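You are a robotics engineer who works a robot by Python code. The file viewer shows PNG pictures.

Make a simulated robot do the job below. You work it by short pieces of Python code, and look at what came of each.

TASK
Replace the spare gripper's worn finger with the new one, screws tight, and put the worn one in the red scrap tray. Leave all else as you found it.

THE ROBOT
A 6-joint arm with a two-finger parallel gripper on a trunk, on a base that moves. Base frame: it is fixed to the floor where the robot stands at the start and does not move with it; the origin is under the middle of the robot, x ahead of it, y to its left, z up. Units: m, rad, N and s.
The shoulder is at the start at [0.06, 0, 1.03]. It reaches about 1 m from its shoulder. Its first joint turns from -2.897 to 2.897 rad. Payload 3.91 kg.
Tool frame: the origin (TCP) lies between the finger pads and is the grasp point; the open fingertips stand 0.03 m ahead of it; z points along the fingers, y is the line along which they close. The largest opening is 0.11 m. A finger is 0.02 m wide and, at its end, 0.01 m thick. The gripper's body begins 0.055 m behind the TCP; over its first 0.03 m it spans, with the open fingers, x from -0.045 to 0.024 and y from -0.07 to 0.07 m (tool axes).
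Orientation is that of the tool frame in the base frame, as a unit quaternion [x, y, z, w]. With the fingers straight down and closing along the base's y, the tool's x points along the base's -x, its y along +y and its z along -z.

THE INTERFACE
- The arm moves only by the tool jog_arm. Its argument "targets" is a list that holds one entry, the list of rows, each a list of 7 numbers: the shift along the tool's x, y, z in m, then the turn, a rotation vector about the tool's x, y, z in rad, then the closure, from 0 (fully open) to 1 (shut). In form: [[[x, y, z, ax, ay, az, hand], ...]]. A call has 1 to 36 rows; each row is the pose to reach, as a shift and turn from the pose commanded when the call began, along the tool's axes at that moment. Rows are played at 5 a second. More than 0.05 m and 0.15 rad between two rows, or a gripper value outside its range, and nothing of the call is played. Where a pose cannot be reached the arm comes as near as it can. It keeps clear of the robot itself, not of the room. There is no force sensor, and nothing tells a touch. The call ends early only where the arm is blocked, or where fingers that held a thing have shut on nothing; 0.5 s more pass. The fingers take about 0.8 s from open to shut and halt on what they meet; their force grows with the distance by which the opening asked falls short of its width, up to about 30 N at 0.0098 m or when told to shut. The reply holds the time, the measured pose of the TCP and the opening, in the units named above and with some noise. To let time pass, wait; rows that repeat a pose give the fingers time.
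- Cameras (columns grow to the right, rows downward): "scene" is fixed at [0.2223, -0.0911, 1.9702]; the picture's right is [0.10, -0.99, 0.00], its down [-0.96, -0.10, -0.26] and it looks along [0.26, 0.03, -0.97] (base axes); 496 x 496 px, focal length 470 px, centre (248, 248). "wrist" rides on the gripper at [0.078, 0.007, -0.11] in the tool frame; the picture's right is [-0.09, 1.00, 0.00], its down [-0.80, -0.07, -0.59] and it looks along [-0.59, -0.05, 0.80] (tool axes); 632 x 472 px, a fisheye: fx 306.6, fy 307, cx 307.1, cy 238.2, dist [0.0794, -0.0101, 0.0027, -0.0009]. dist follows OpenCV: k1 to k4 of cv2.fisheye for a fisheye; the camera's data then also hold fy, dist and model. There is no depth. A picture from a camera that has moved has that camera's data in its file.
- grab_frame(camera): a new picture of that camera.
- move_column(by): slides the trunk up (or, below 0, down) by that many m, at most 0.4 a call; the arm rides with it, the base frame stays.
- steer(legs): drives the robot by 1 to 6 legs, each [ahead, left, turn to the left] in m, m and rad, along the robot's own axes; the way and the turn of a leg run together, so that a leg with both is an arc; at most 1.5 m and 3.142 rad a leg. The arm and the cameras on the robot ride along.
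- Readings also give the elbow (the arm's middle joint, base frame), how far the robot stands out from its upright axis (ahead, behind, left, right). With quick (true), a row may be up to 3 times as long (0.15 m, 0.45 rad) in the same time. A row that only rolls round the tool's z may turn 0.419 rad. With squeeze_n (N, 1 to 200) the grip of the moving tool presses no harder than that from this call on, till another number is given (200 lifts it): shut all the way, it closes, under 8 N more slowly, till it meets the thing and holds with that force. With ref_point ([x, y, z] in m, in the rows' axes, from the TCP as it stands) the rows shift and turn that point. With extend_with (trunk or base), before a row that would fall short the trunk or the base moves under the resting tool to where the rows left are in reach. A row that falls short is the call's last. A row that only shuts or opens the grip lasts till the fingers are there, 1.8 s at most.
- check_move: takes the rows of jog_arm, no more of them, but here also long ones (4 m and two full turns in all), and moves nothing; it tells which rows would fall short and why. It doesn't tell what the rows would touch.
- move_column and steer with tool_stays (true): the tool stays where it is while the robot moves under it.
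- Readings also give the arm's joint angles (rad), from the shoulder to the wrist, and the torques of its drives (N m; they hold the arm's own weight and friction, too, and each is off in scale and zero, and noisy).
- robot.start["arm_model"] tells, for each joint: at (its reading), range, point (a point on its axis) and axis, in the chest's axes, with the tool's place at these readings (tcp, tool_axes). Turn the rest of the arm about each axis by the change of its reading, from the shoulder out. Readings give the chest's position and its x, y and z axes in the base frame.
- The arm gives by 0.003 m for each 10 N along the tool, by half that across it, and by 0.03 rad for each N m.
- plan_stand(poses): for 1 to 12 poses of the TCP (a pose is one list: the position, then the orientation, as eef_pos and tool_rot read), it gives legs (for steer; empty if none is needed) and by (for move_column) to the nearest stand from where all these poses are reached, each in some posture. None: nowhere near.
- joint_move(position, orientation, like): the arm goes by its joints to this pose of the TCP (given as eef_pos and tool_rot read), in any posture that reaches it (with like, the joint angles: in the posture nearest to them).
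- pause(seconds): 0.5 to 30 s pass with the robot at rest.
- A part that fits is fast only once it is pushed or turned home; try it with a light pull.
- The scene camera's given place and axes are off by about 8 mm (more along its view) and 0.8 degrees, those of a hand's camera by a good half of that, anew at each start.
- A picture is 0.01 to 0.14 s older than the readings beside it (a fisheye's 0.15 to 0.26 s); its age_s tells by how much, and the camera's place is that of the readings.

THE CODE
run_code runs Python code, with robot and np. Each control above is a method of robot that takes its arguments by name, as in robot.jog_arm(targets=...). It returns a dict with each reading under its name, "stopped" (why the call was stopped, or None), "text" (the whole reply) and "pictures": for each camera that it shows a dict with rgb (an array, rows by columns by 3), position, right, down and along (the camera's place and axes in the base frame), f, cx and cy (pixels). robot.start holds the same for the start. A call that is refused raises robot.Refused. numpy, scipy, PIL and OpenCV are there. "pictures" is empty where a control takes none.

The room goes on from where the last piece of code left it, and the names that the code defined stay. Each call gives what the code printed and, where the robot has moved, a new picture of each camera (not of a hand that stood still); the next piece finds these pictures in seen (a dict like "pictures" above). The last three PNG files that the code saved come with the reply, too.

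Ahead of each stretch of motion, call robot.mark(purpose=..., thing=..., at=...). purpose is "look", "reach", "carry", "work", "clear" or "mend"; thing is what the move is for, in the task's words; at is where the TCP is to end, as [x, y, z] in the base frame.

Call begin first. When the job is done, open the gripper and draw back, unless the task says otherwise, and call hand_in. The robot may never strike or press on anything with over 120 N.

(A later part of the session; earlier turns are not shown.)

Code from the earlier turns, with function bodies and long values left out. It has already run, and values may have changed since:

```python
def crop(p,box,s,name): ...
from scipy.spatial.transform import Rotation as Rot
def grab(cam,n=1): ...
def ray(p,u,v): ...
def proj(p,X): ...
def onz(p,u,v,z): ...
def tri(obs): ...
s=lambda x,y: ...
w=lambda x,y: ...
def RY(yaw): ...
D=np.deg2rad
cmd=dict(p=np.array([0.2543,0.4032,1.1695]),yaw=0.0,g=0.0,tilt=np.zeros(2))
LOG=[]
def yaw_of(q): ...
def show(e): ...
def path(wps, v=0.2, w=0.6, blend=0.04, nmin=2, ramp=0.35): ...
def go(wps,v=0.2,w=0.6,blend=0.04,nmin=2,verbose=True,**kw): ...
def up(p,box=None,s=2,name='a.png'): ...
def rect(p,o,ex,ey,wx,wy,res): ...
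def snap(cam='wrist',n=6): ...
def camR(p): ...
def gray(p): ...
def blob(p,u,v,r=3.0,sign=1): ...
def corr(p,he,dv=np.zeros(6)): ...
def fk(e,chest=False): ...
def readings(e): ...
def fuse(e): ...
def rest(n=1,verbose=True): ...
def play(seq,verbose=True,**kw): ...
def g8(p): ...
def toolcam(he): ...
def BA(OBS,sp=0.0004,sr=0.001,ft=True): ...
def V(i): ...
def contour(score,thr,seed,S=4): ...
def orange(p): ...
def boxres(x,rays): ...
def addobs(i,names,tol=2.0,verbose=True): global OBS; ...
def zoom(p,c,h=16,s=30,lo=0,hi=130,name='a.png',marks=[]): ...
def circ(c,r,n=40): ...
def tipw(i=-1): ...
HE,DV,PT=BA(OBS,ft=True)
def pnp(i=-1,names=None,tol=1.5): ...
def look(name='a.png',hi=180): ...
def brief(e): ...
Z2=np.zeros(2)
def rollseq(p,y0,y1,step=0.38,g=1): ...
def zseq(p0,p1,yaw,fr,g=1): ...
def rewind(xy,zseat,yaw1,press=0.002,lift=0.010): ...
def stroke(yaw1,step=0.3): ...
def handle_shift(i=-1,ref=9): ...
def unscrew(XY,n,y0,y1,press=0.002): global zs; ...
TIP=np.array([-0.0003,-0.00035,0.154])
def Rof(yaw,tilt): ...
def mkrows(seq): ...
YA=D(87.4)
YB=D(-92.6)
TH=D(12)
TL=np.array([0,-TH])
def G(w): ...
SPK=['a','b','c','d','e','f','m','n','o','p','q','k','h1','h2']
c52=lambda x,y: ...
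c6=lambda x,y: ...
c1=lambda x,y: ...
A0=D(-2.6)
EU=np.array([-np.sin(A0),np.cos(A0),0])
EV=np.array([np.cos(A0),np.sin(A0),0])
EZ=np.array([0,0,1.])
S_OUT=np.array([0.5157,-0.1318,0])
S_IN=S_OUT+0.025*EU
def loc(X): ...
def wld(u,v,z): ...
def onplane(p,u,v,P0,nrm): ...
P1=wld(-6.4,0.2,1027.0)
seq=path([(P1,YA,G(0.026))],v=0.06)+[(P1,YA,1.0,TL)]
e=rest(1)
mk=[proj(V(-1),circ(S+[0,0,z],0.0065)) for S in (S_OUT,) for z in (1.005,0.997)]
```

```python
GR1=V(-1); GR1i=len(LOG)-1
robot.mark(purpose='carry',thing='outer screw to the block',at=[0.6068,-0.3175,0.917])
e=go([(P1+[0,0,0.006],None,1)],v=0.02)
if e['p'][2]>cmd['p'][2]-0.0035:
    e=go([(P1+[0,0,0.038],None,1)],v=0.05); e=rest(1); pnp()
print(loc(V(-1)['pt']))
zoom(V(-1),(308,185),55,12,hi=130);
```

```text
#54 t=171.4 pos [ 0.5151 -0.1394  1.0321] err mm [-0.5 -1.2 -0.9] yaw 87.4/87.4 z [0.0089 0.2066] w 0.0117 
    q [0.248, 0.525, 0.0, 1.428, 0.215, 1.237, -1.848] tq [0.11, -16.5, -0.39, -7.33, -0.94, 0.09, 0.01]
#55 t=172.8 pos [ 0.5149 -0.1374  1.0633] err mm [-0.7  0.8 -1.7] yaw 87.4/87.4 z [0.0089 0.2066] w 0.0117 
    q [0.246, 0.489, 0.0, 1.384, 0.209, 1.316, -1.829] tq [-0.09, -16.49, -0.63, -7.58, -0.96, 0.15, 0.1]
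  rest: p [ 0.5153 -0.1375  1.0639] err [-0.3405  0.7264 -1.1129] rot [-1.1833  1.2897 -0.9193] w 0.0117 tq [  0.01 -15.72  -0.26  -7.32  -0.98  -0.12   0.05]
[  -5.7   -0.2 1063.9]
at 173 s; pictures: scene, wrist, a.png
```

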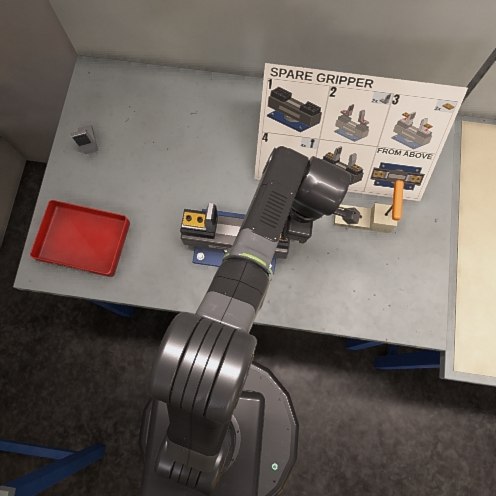

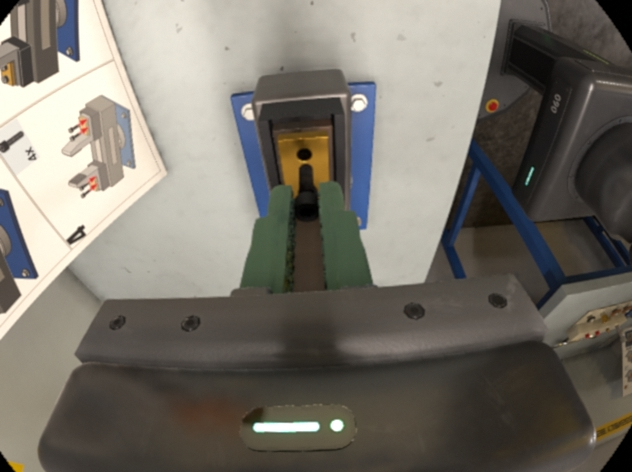

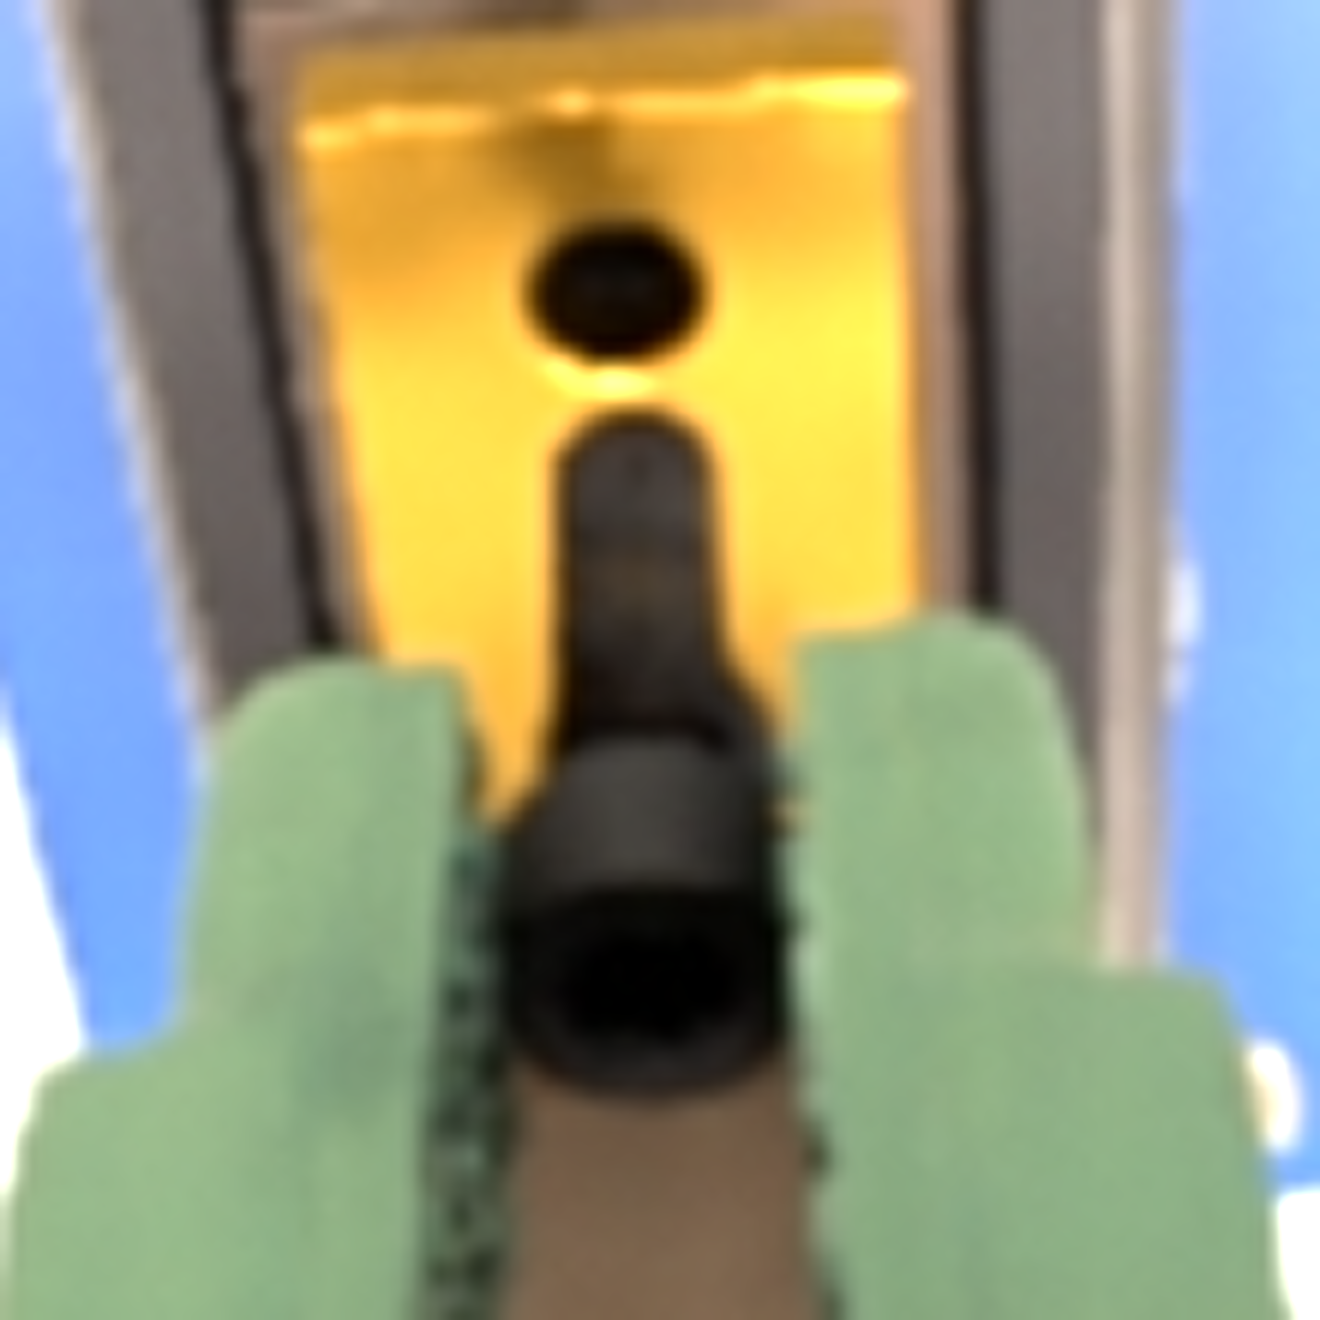

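```python
c55=lambda x,y:(253+x/12,130+y/12)
print('tip far edge',loc(onplane(GR1,*c55(635,408),wld(0.4-4,0,0),EU)))
print('hole',loc(onz(V(55),*blob(V(55),*c55(615,292),10),0.9923)),[loc(onz(V(55),*c55(*q),0.9923)) for q in [(523,296),(709,290),(615,216),(615,366)]])
print('shank',[loc(onplane(GR1,*c55(*q),wld(0.4,0,0),EU)) for q in [(552,500),(718,490)]])
print('head',[loc(onz(GR1,*c55(*q),1.005)) for q in [(650,890),(650,1103)]],loc(onplane(GR1,*c55(650,733),wld(0.4-6.2,0,0),EU)))
for n in ('h1','h2'):
    u,v=proj(V(5),PT[n])[0]; c=contour(-gray(V(5)),-125,(u,v)); X=np.array([onz(V(5),*q,PT[n][2]) for q in c]); print(n,PT[n],X.mean(0),np.linalg.norm(X-X.mean(0),axis=1).mean()*2)
```

```text
tip far edge [ -3.6  -0.3 970.3]
hole [ -0.6   0.3 992.3] [array([ -0.7,   5.1, 992.3]), array([ -0.1,  -4.3, 992.3]), array([ -4.9,   0. , 992.3]), array([  4.1,   0.9, 992.3])]
shank [array([  0.4,   4. , 971.5]), array([  0.4,  -3.9, 971.8])]
head [array([  -4.1,   -0.2, 1005. ]), array([   7.8,    0.8, 1005. ])] [ -5.8  -0.6 997.2]
h1 [ 0.6067 -0.3227  0.8818] [ 0.6069 -0.3228  0.8818] 0.009709734268636706
h2 [ 0.6085 -0.2847  0.882 ] [ 0.6086 -0.2848  0.882 ] 0.009015111652414531
at 173 s; pictures: none, as the robot has not moved
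```

```python
TIPK=TIP.copy()
TIP=GR1['Rt'].T@(wld(0.1,0,970.7)-GR1['pt']); print(TIP)
def tcp_for(X,yaw,tilt,tip=None): return np.array(X)-Rof(yaw,tilt).apply(TIP if tip is None else tip)
H1=PT['h1']; T=tcp_for(H1+[0,0,0.006],YB,TL); print(T)
e=go([((0.57,-0.24,1.06),D(-30),1),(T+[0,0,0.06],YB,1),(T+[0.0005,0,0.001],YB,1)],v=0.12,w=0.72,blend=0.025)
e=rest(1)
def look2(target,r=0.0047,hi=255,c=(306,172),h=26,rt=0.004,**kw):
    n=pnp(**kw); print('  tip',tipw(),'minus target',(tipw()-target)*1000,'n',n,DV.get(len(LOG)-1,np.zeros(6))*1000)
    return zoom(V(-1),c,h,int(600/h),hi=hi,marks=[proj(V(-1),circ(target,r)),proj(V(-1),circ(tipw(),rt,20))])
look2(H1,names=[n for n in SPK if n!='h1']);
```

```text
[ 0.0063 -0.      0.0548]
[ 0.6069 -0.3174  0.9428]
#56 t=179.2 pos [ 0.6076 -0.3169  0.943 ] err mm [ 0.2  0.5 -0.8] yaw -92.4/-92.6 z [-0.0059 -0.2095] w 0.0117 
    q [0.36, 0.894, 0.0, 1.148, -0.232, 1.044, 1.368] tq [0.37, -23.59, -0.66, -6.53, -1.21, -0.18, 0.0]
  rest: p [ 0.6074 -0.3162  0.9425] err [-0.0547  1.2459 -1.228 ] rot [-2.3133 -2.0217  2.7298] w 0.0117 tq [ -0.55 -23.74  -0.45  -6.82  -1.29  -0.05  -0.02]
  tip [ 0.6068 -0.3219  0.8876] minus target [0.1293 0.7661 5.7616] n 4 [-0.4529 -0.3497 -0.0226 -0.046  -0.2652 -0.6124]
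at 180 s; pictures: scene, wrist, a.png
```

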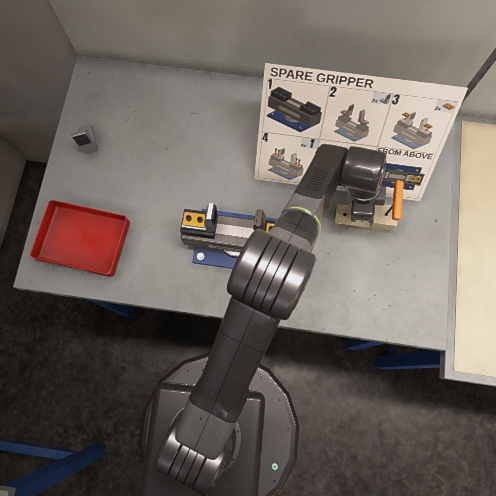

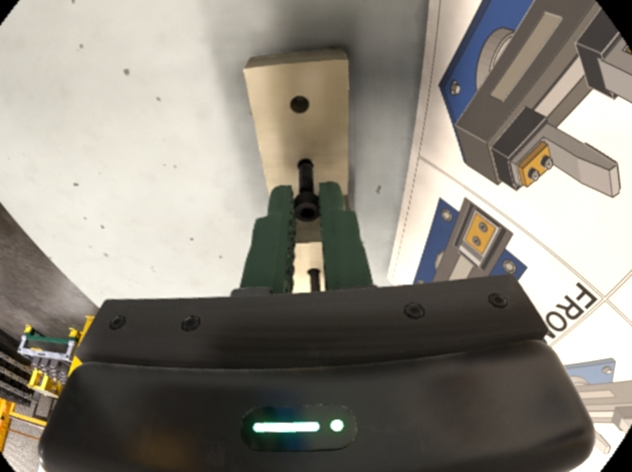

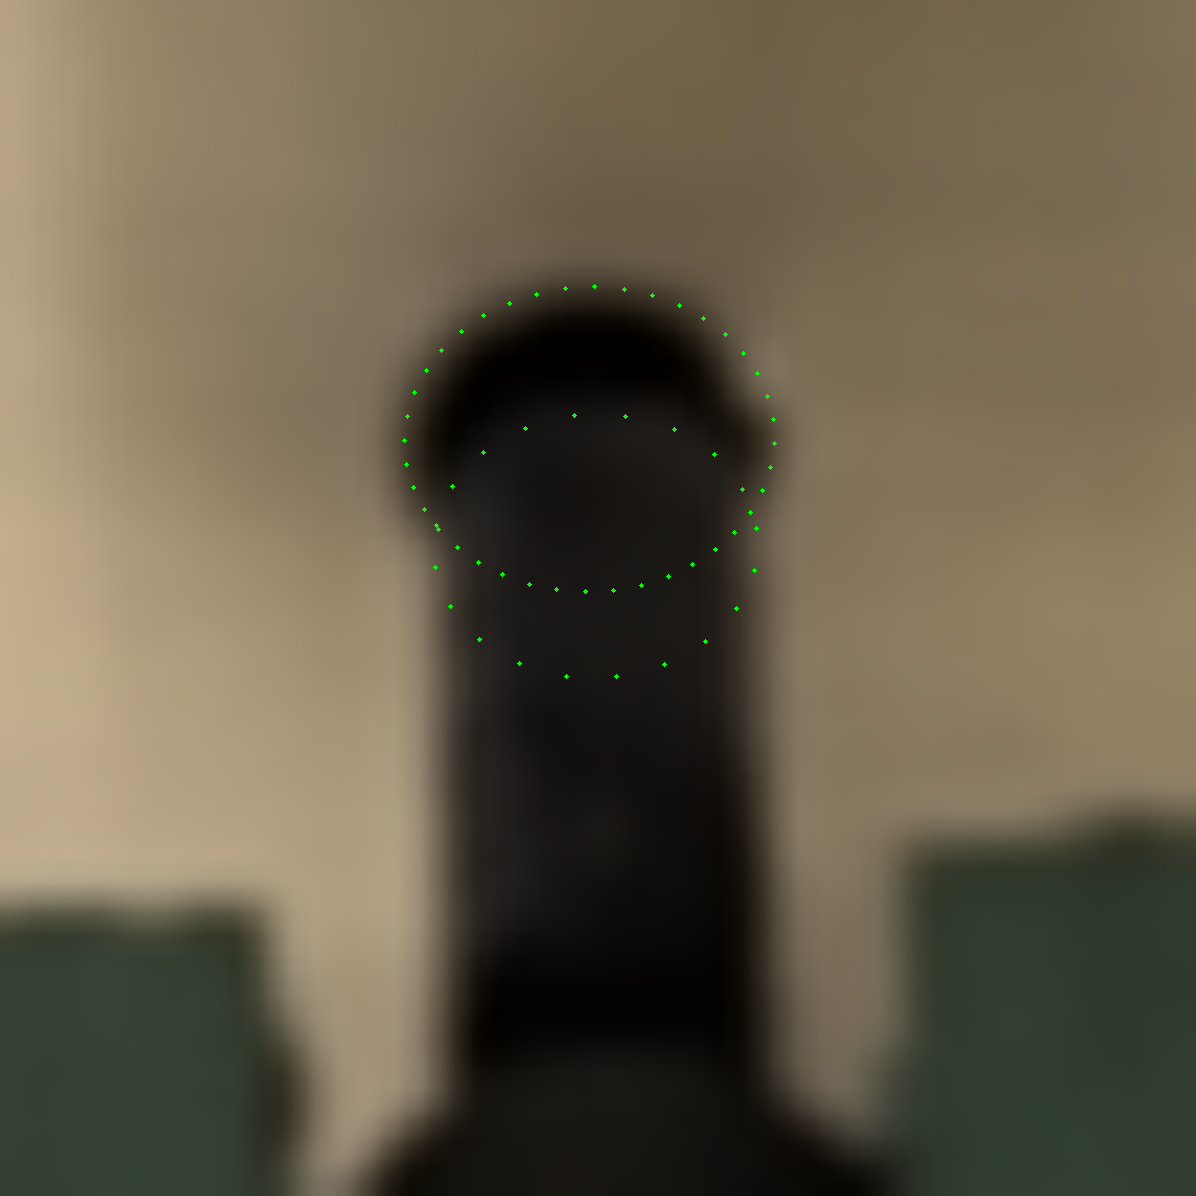

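```python
p0=cmd['p']+[-0.0002,-0.0008,0]
e=go([(p0+[0,0,-0.003],None,1),(p0+[0,0,-0.0095],None,1)],v=0.02,verbose=False); brief(e)
if e['p'][2]-cmd['p'][2]<0.0005:
    e=go([(p0+[0,0,-0.024],None,1)],v=0.03,verbose=False); brief(e)
rest(1); look2(H1,names=[n for n in SPK if n!='h1'],c=(306,195),h=35);
```

```text
#57 yaw -92.6 lag 2.2 mrad  z 0.9337 (cmd 0.9343) tip [ 0.6059 -0.3227  0.8787] w 0.0117 q7 1.37 tq [-0.21, -24.36, -0.68, -6.66, -1.31, -0.12, -0.02]
#58 yaw -92.6 lag 3.2 mrad  z 0.9218 (cmd 0.9198) tip [ 0.6068 -0.3225  0.8669] w 0.0117 q7 1.379 tq [-0.55, -21.38, -0.38, -5.7, -0.91, -0.11, 0.06]
  rest: p [ 0.6068 -0.317   0.9218] err [-0.4426  1.1902  2.0146] rot [-3.8518 -3.337   3.1408] w 0.0117 tq [ -0.47 -21.18  -0.06  -5.5   -0.85  -0.16   0.04]
  tip [ 0.6065 -0.3227  0.8667] minus target [ -0.2178  -0.0169 -15.1018] n 4 [-0.3007 -0.1934 -0.1367 -0.0315 -0.5622 -1.0064]
at 183 s; pictures: scene, wrist, a.png
```

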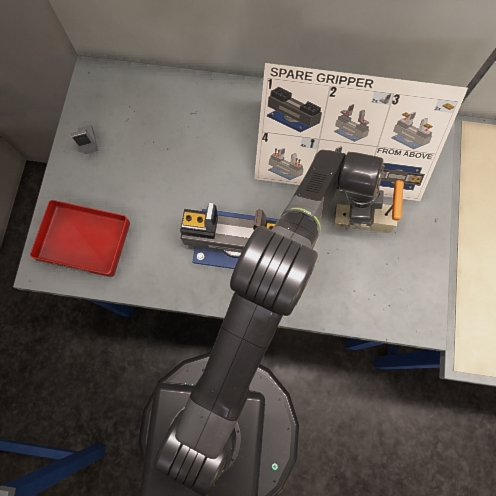

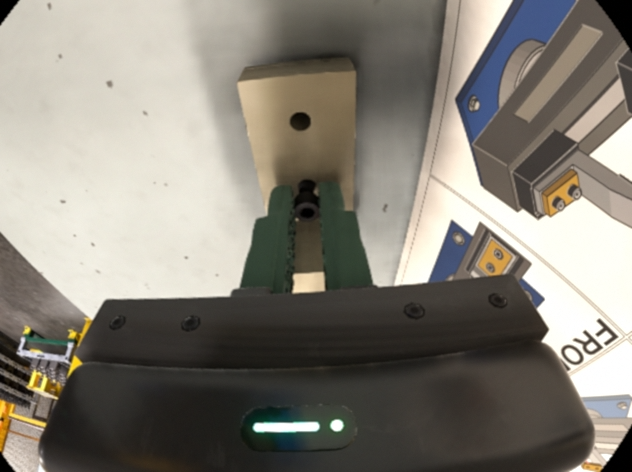

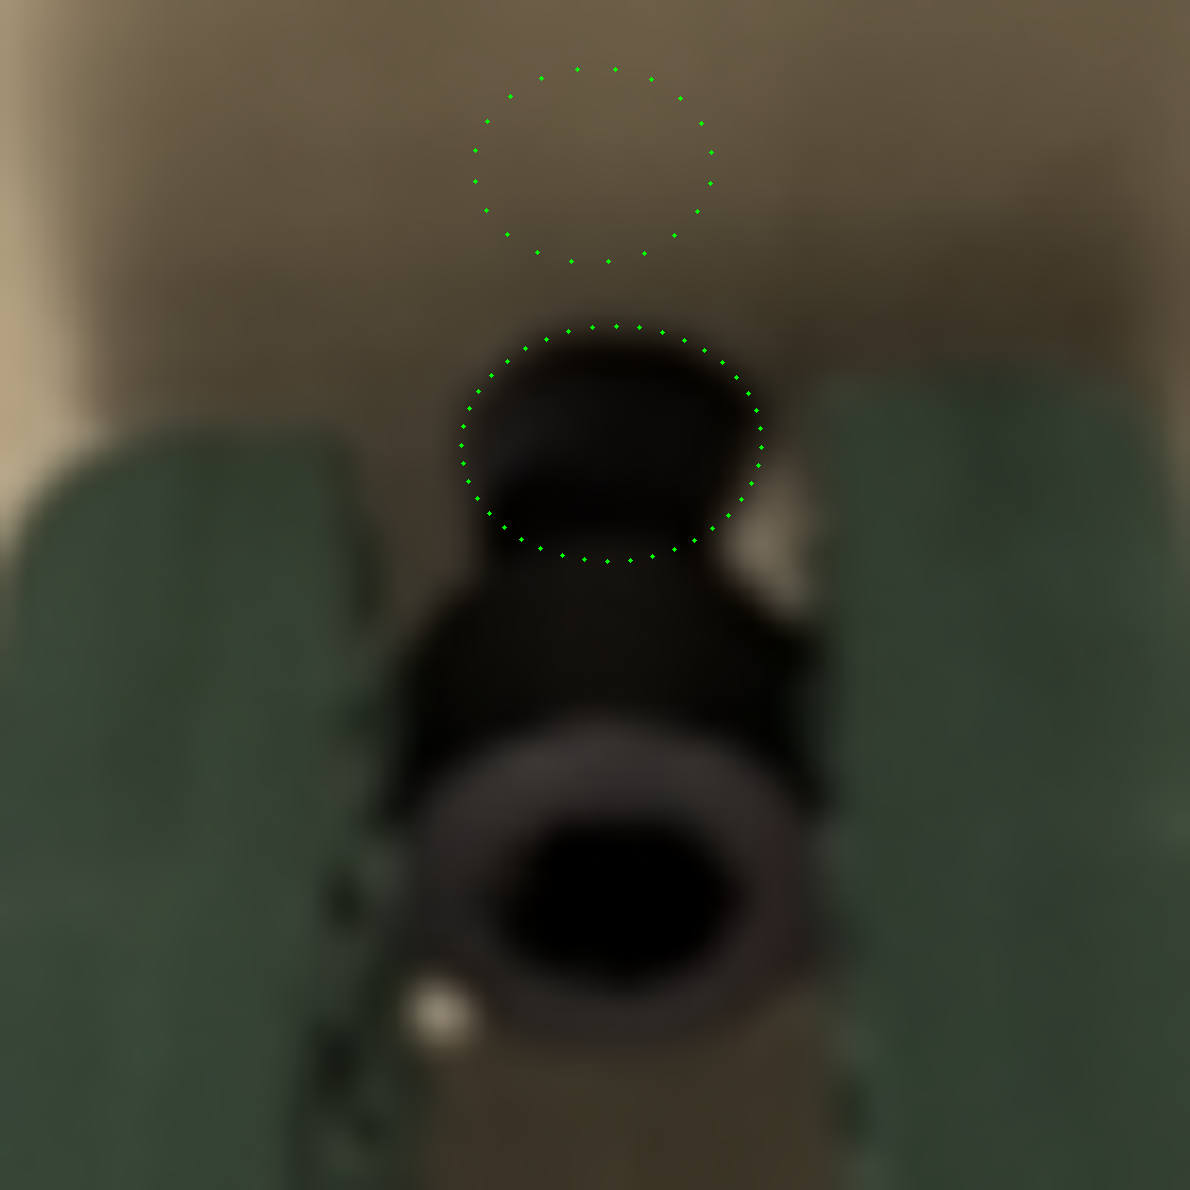

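```python
tc=toolcam(HE)
print([onplane(tc,x/3,y/3,np.array([0,-0.0545,0]),np.array([0,1.,0])) for x,y in [(624,678),(533,890),(598,585),(425,893)]])
PARK1=dict(cmd=cmd['p'].copy()+[0,0,0.003],pt=V(-1)['pt'])
robot.mark(purpose='clear',thing='outer screw',at=(cmd['p']+[0,0,0.07]).tolist())
e=play([(PARK1['cmd'],YB,1,TL),(PARK1['cmd'],YB,G(0.028),TL)],verbose=False)
robot.mark(purpose='reach',thing='inner screw',at=wld(20,0,1025.6).tolist())
e=go([(PARK1['cmd']+[0,0.006,0.085],YB,G(0.028)),((0.565,-0.24,1.06),D(10),G(0.028)),(wld(14,0.2,1050),YA,G(0.028))],v=0.15,w=0.72,blend=0.025)
e=rest(1); pnp(); print(loc(V(-1)['pt']))
mk=[proj(V(-1),circ(wld(25.2,0,z),0.0062)) for z in (1005,997)]+[proj(V(-1),circ(wld(0,0,992.3),0.0047))]
zoom(V(-1),(308,175),55,12,hi=130,marks=mk);
```

```text
[array([-0.0086, -0.0545,  0.027 ]), array([-0.0088, -0.0545, -0.0248]), array([ 0.0099, -0.0545,  0.0281]), array([ 0.0102, -0.0545, -0.0435])]
#60 t=189.8 pos [ 0.5157 -0.118   1.0507] err mm [-0.8 -0.2  0.7] yaw 87.5/87.4 z [0.006  0.2066] w 0.0279 
    q [0.204, 0.492, 0.0, 1.424, 0.213, 1.269, -1.801] tq [-0.46, -16.47, -0.49, -7.46, -0.91, -0.12, 0.07]
  rest: p [ 0.5158 -0.1173  1.0503] err [-0.696   0.5533  0.2875] rot [-0.8747  3.4588  2.0147] w 0.0279 tq [ -0.24 -16.39  -0.08  -7.52  -0.91   0.     0.07]
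[  14.5   -0.5 1050.3]
at 190 s; pictures: scene, wrist, a.png
```

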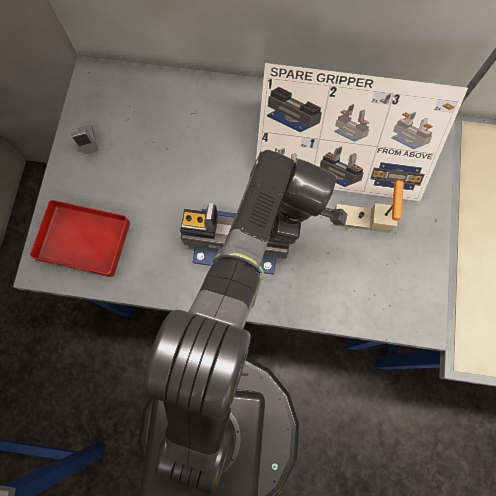

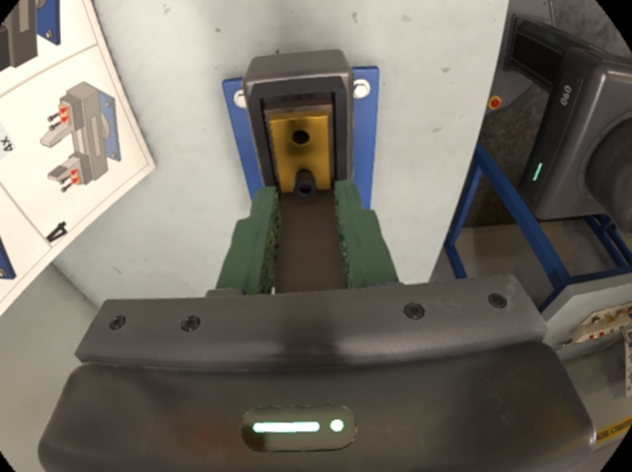

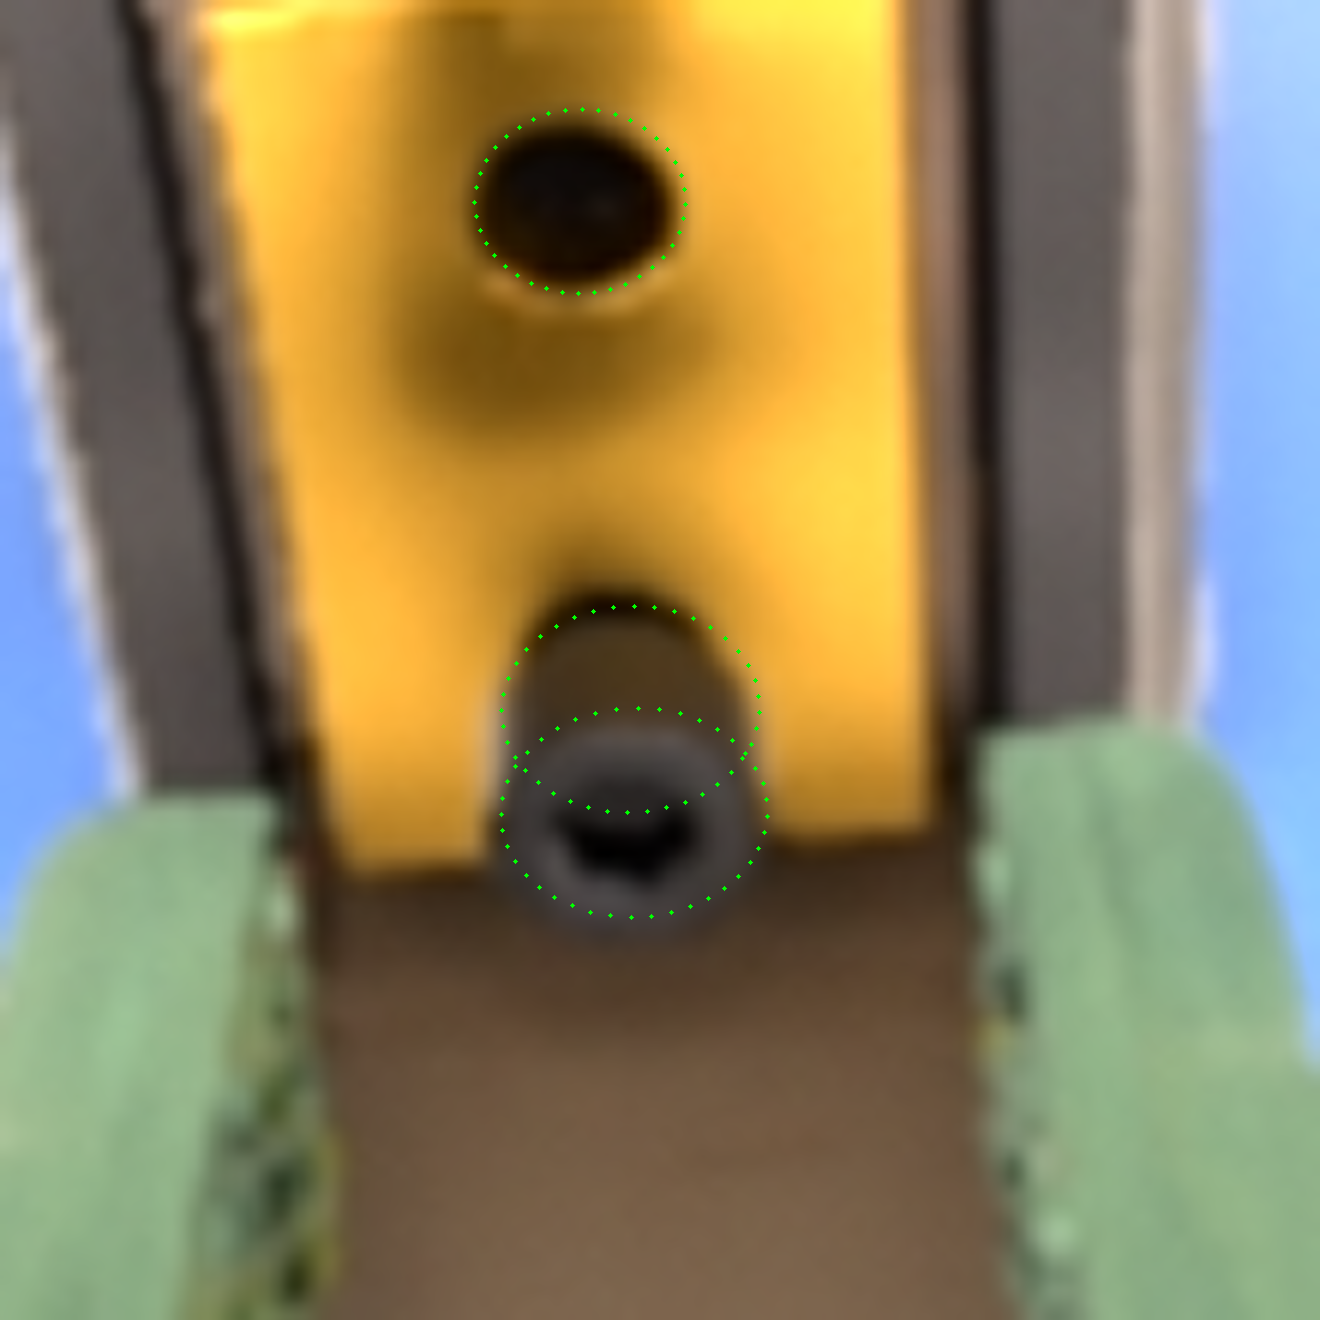

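```python
P2=wld(19.3,0.7,1026.6)
e=play(path([(P2,YA,G(0.026))],v=0.06)+[(P2,YA,1.0,TL)]); e=rest(1); pnp(); GR2=V(-1); print(loc(GR2['pt']))
robot.mark(purpose='carry',thing='inner screw to the block',at=[0.6087,-0.2795,0.922])
if 0.009<e['grip_width']<0.014:
    e=go([(P2+[0,0,0.005],None,1)],v=0.02)
    if e['p'][2]>cmd['p'][2]-0.0032:
        e=go([(P2+[0,0,0.036],None,1)],v=0.05); e=rest(1); pnp()
print(loc(V(-1)['pt']))
zoom(V(-1),(308,185),55,12,hi=130,marks=[proj(V(-1),circ(tipw(),0.004,20))]);
```

```text
#61 t=192.1 pos [ 0.5182 -0.1129  1.0268] err mm [ 0.9 -0.3  0.2] yaw 87.4/87.4 z [0.0061 0.2067] w 0.0119 
    q [0.195, 0.52, 0.0, 1.452, 0.218, 1.213, -1.803] tq [0.09, -16.75, -0.32, -6.87, -0.96, 0.0, 0.09]
  rest: p [ 0.5178 -0.1126  1.0274] err [ 0.5489 -0.0284  0.8202] rot [-0.5129  3.1139  0.3164] w 0.0119 tq [ -0.18 -16.42  -0.5   -6.87  -0.87   0.01   0.05]
[  19.3    1.2 1027.4]
#62 t=194.2 pos [ 0.5178 -0.1132  1.0312] err mm [ 0.5 -0.6 -0.4] yaw 87.4/87.4 z [0.0061 0.2067] w 0.0119 
    q [0.195, 0.517, 0.0, 1.447, 0.218, 1.222, -1.801] tq [-0.06, -16.21, -1.05, -7.09, -0.89, -0.07, -0.02]
#63 t=195.8 pos [ 0.5168 -0.1125  1.0626] err mm [-0.5  0.1  0. ] yaw 87.4/87.4 z [0.0061 0.2067] w 0.0119 
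    q [0.194, 0.476, 0.0, 1.407, 0.213, 1.299, -1.782] tq [-0.53, -15.94, -0.2, -7.34, -1.03, -0.05, 0.03]
  rest: p [ 0.5165 -0.1121  1.0631] err [-0.7602  0.4332  0.4833] rot [-0.7657  4.1969  1.1782] w 0.0119 tq [ -0.14 -15.73  -0.69  -7.2   -0.95   0.     0.03]
[  19.7   -0.1 1063.1]
at 196 s; pictures: scene, wrist, a.png
```

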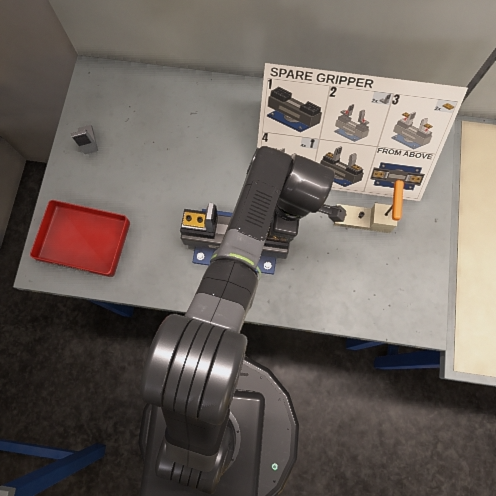

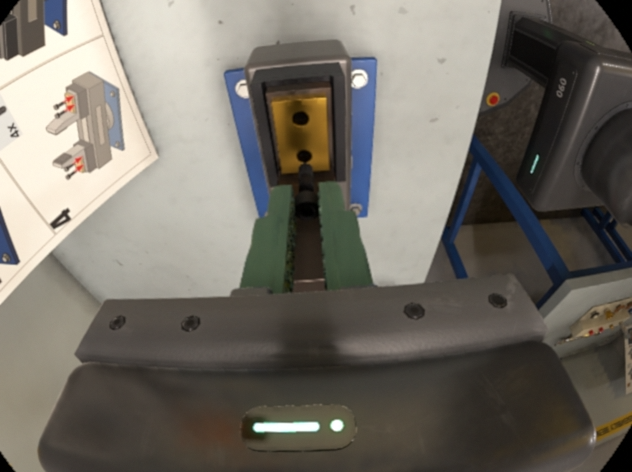

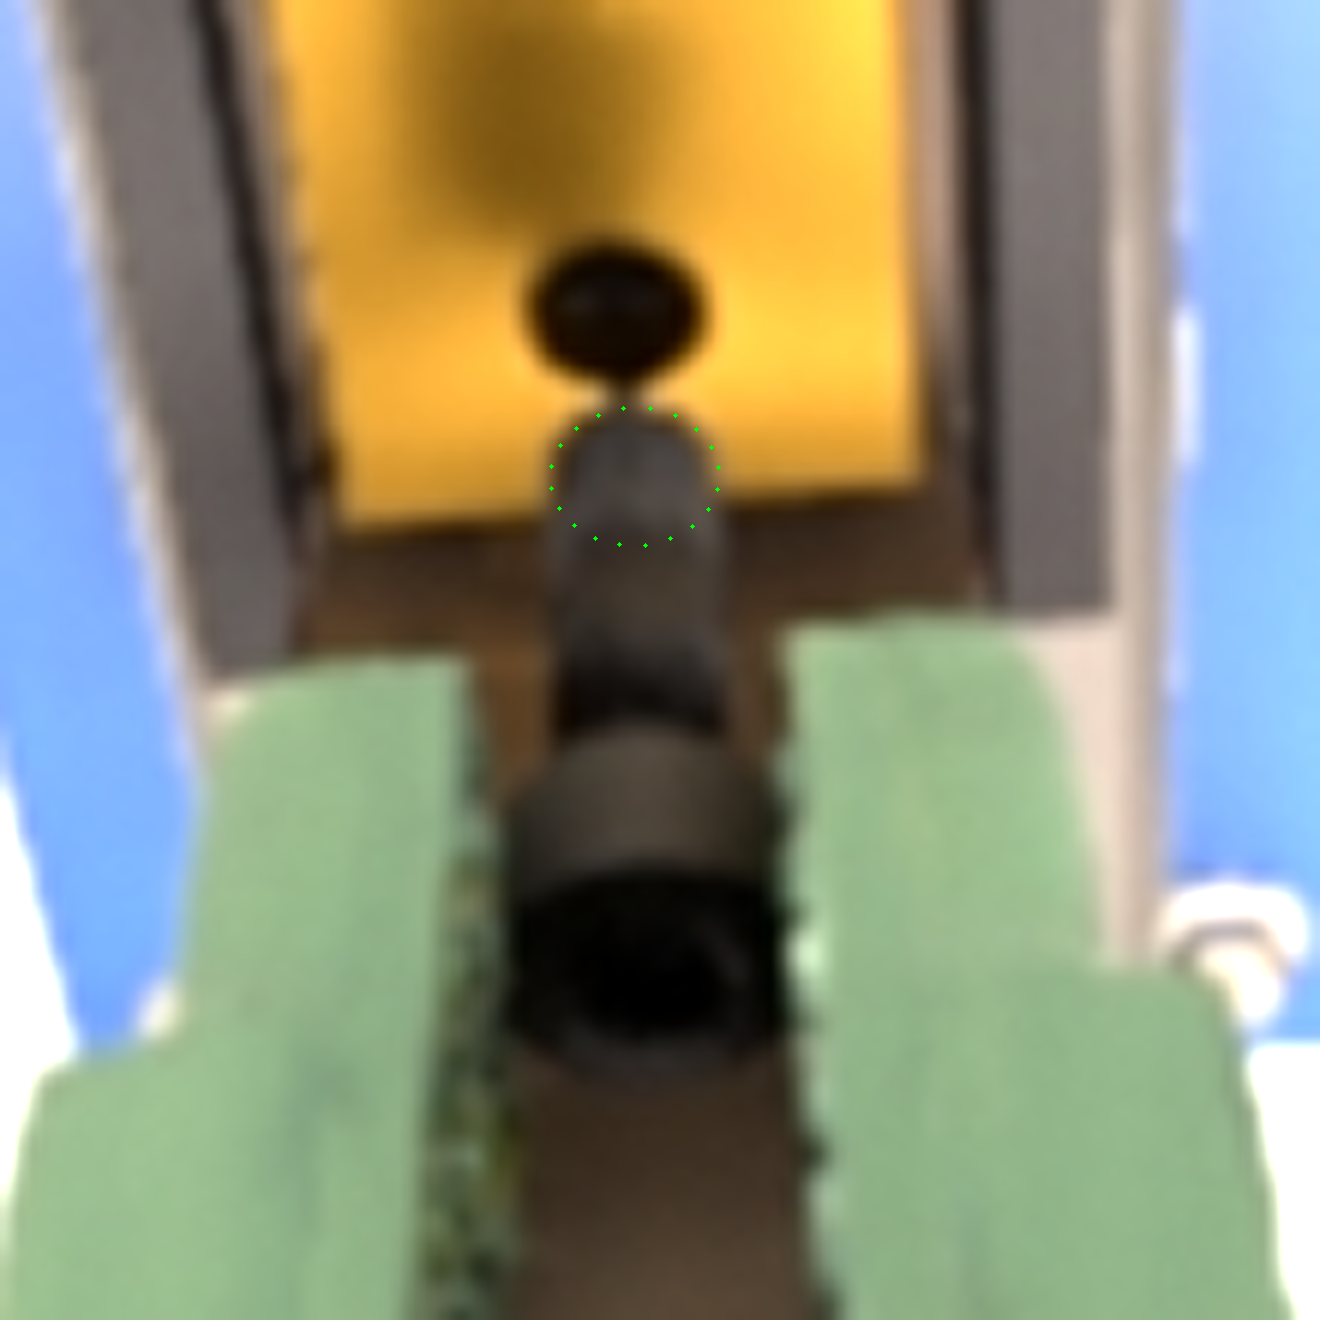

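```python
print([loc(onz(V(63),*blob(V(63),*q,10),0.9923)) for q in [(300.5,118),(304.3,155)]])
TIPS=TIP.copy(); uv=proj(toolcam(HE),TIP)[0]
X=onz(GR2,*uv,0.9712); print(loc(X)); TIP=GR2['Rt'].T@(X-GR2['pt']); print(TIP)
H2=PT['h2']; T=tcp_for(H2+[0,0,0.006],YB,TL)+[0.0003,-0.0008,0.001]
e=go([(wld(-10,5,1066),D(80),1),((0.57,-0.22,1.06),D(-30),1),(T+[0,0,0.06],YB,1),(T,YB,1)],v=0.12,w=0.72,blend=0.025)
e=rest(1); look2(H2,names=[n for n in SPK if n[0]!='h']);
```

```text
[array([  0.4,  -0.1, 992.3]), array([ 25.8,   0.4, 992.3])]
[ 25.4   1.1 971.2]
[ 0.0057 -0.0001  0.0563]
#64 t=202.0 pos [ 0.6082 -0.2769  0.9459] err mm [-1.   2.5  0.7] yaw -92.7/-92.6 z [-0.0063 -0.2066] w 0.0119 
    q [0.298, 0.859, 0.0, 1.206, -0.236, 1.03, 1.435] tq [-0.28, -23.21, -0.87, -6.54, -1.37, -0.11, 0.01]
  rest: p [ 0.6077 -0.2778  0.9464] err [-1.4756  1.6205  1.1663] rot [ 0.2695 -2.3887  0.8102] w 0.0119 tq [ -0.23 -23.    -0.34  -7.14  -1.29  -0.09  -0.02]
  tip [ 0.6075 -0.2839  0.8901] minus target [-1.0363  0.8355  8.164 ] n 1 [0. 0. 0. 0. 0. 0.]
at 203 s; pictures: scene, wrist, a.png
```

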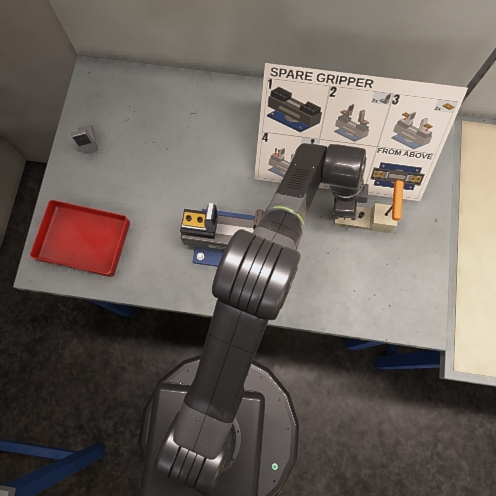

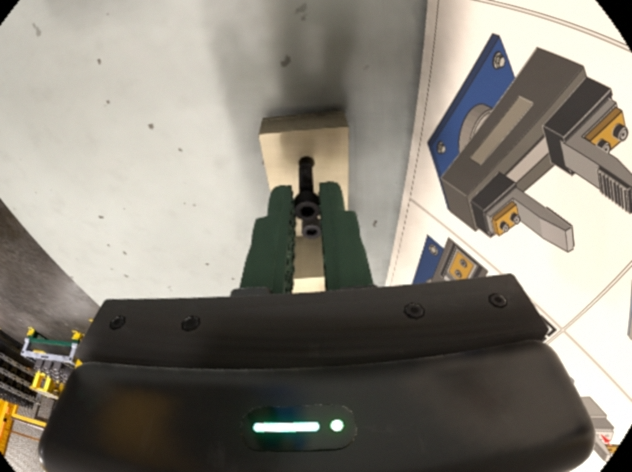

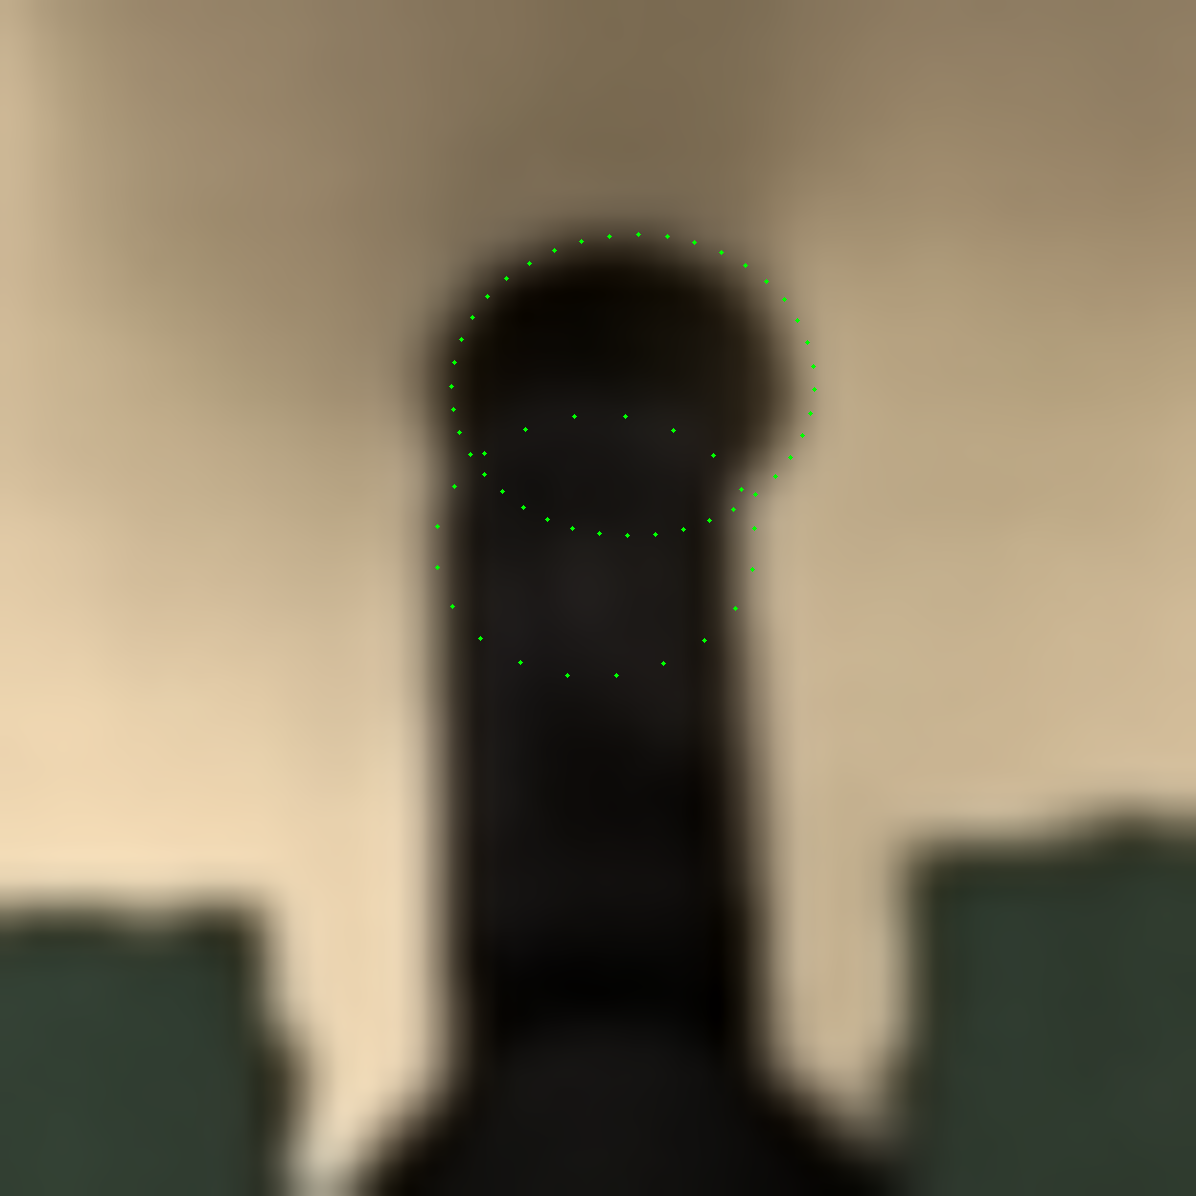

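```python
p0=cmd['p']+[0.0006,-0.0008,0]
e=go([(p0+[0,0,-0.004],None,1),(p0+[0,0,-0.0115],None,1)],v=0.02,verbose=False); brief(e)
if e['p'][2]-cmd['p'][2]<0.0025:
    e=go([(p0+[0,0,-0.023],None,1)],v=0.03,verbose=False); brief(e)
look2(H2,names=[n for n in SPK if n[0]!='h'],c=(306,195),h=35);
```

```text
#65 yaw -92.6 lag 0.1 mrad  z 0.9335 (cmd 0.9337) tip [ 0.6082 -0.2861  0.8773] w 0.0119 q7 1.44 tq [0.44, -23.73, -0.28, -6.16, -1.26, -0.17, 0.0]
#66 yaw -92.6 lag -0.3 mrad  z 0.9228 (cmd 0.9222) tip [ 0.6086 -0.2851  0.8666] w 0.0119 q7 1.447 tq [0.74, -20.6, -0.09, -4.82, -1.05, -0.12, 0.01]
  tip [ 0.6086 -0.2851  0.8666] minus target [  0.0518  -0.39   -15.3729] n 1 [0. 0. 0. 0. 0. 0.]
at 205 s; pictures: scene, wrist, a.png
```

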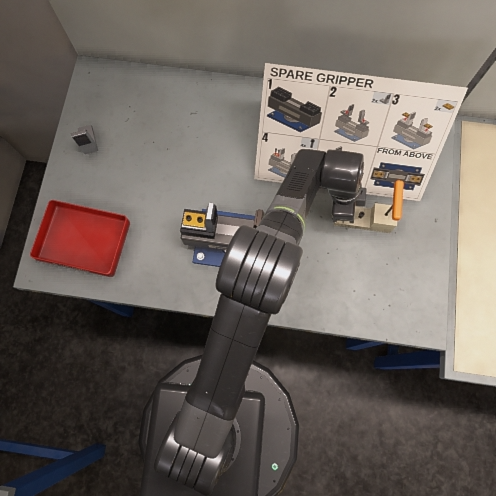

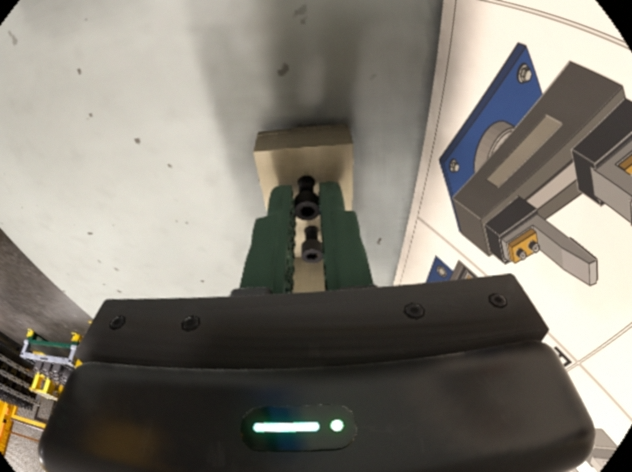

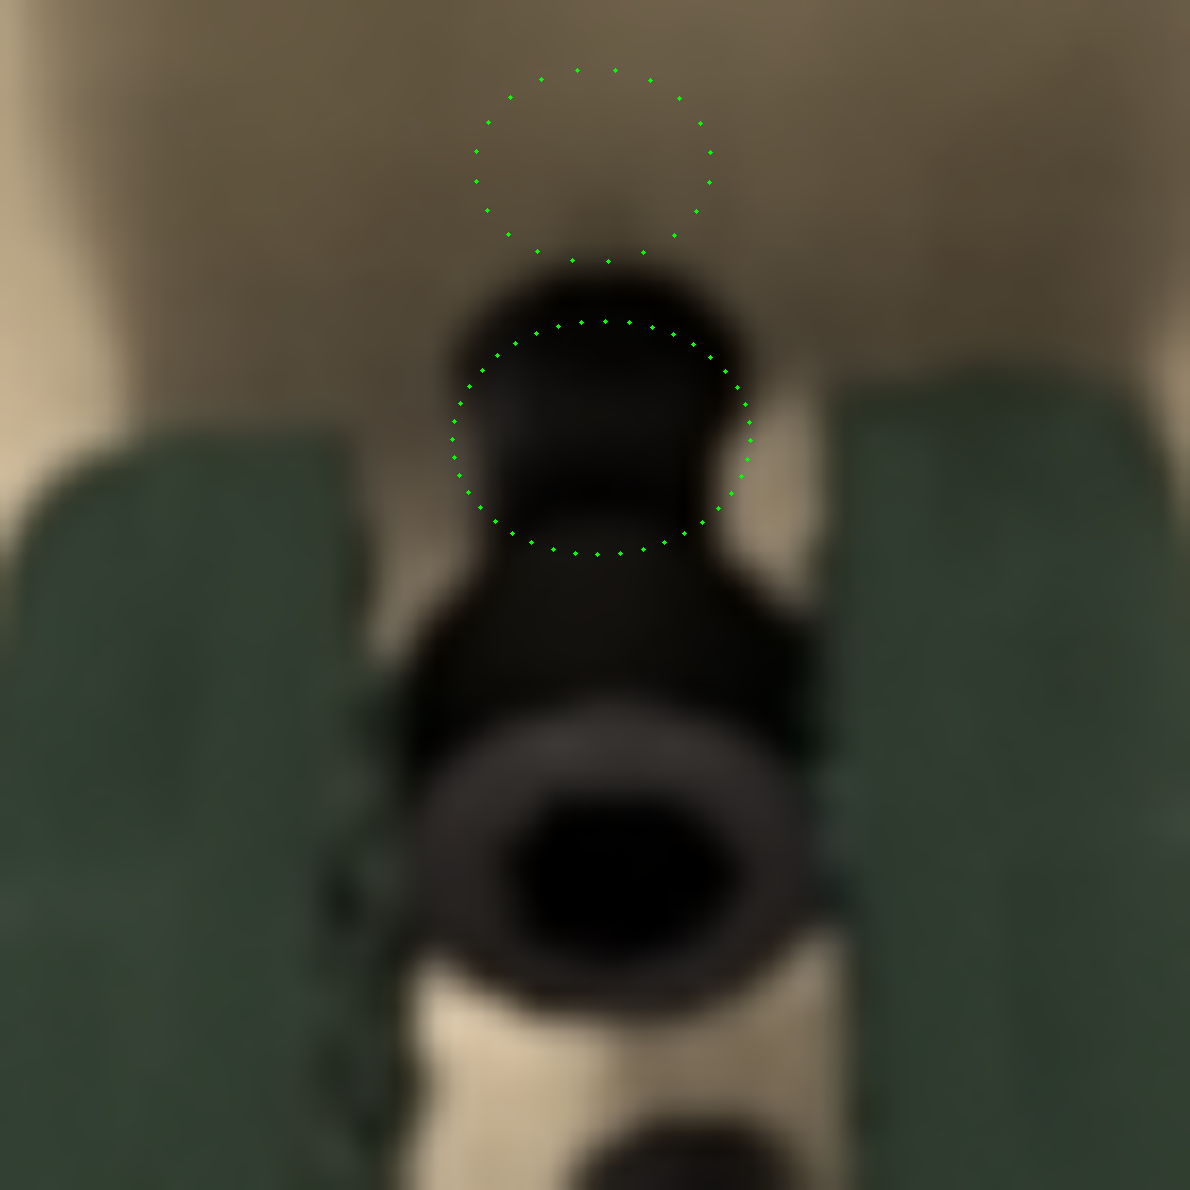

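```python
PARK2=dict(cmd=cmd['p'].copy()+[0,0,0.001],pt=V(-1)['pt'])
robot.mark(purpose='clear',thing='inner screw',at=(cmd['p']+[0,0,0.07]).tolist())
e=play([(cmd['p'],YB,G(0.028),TL)],verbose=False)
TP=np.array([0,-D(4)])
PP=wld(9.5,0.2,1017.0)
robot.mark(purpose='reach',thing='brass clamp plate',at=PP.tolist())
e=go([(PARK2['cmd']+[0,0.006,0.085],YB,G(0.032),TL),((0.565,-0.22,1.06),D(10),G(0.048),TL),(wld(7,0.2,1042),YA,G(0.048),TP)],v=0.15,w=0.70,blend=0.025)
e=rest(1); print(pnp()); print(loc(V(-1)['pt']))
def box(u0,u1,v0,v1,z,n=12):
    t=np.linspace(0,1,n,endpoint=False)
    return np.array([wld(u,v,z) for u,v in list(zip(u0+(u1-u0)*t,v0+0*t))+list(zip(u1+0*t,v0+(v1-v0)*t))+list(zip(u1-(u1-u0)*t,v1+0*t))+list(zip(u0+0*t,v1-(v1-v0)*t))])
mk=[proj(V(-1),circ(wld(u,0,992.3),0.0047)) for u in (0,25.3)]+[proj(V(-1),box(-11.2,37,-15,15,992.3)),proj(V(-1),box(-14,40.5,-18,18,985))]
zoom(V(-1),(308,170),60,11,hi=160,marks=mk);
```

```text
#68 t=212.0 pos [ 0.5152 -0.125   1.0416] err mm [-1.  -0.2 -0.4] yaw 87.3/87.4 z [0.0072 0.0649] w 0.0478 
    q [0.159, 0.487, 0.0, 1.473, 0.072, 1.187, -1.709] tq [-0.77, -16.55, -0.56, -7.07, -0.97, 0.03, 0.05]
  rest: p [ 0.5151 -0.1249  1.0421] err [-1.0992 -0.077   0.0735] rot [-2.1901 -2.6115 -0.998 ] w 0.0478 tq [  0.22 -15.6   -0.15  -7.19  -1.1   -0.07   0.01]
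4
[   7.6   -1.  1041.9]
at 212 s; pictures: scene, wrist, a.png
```

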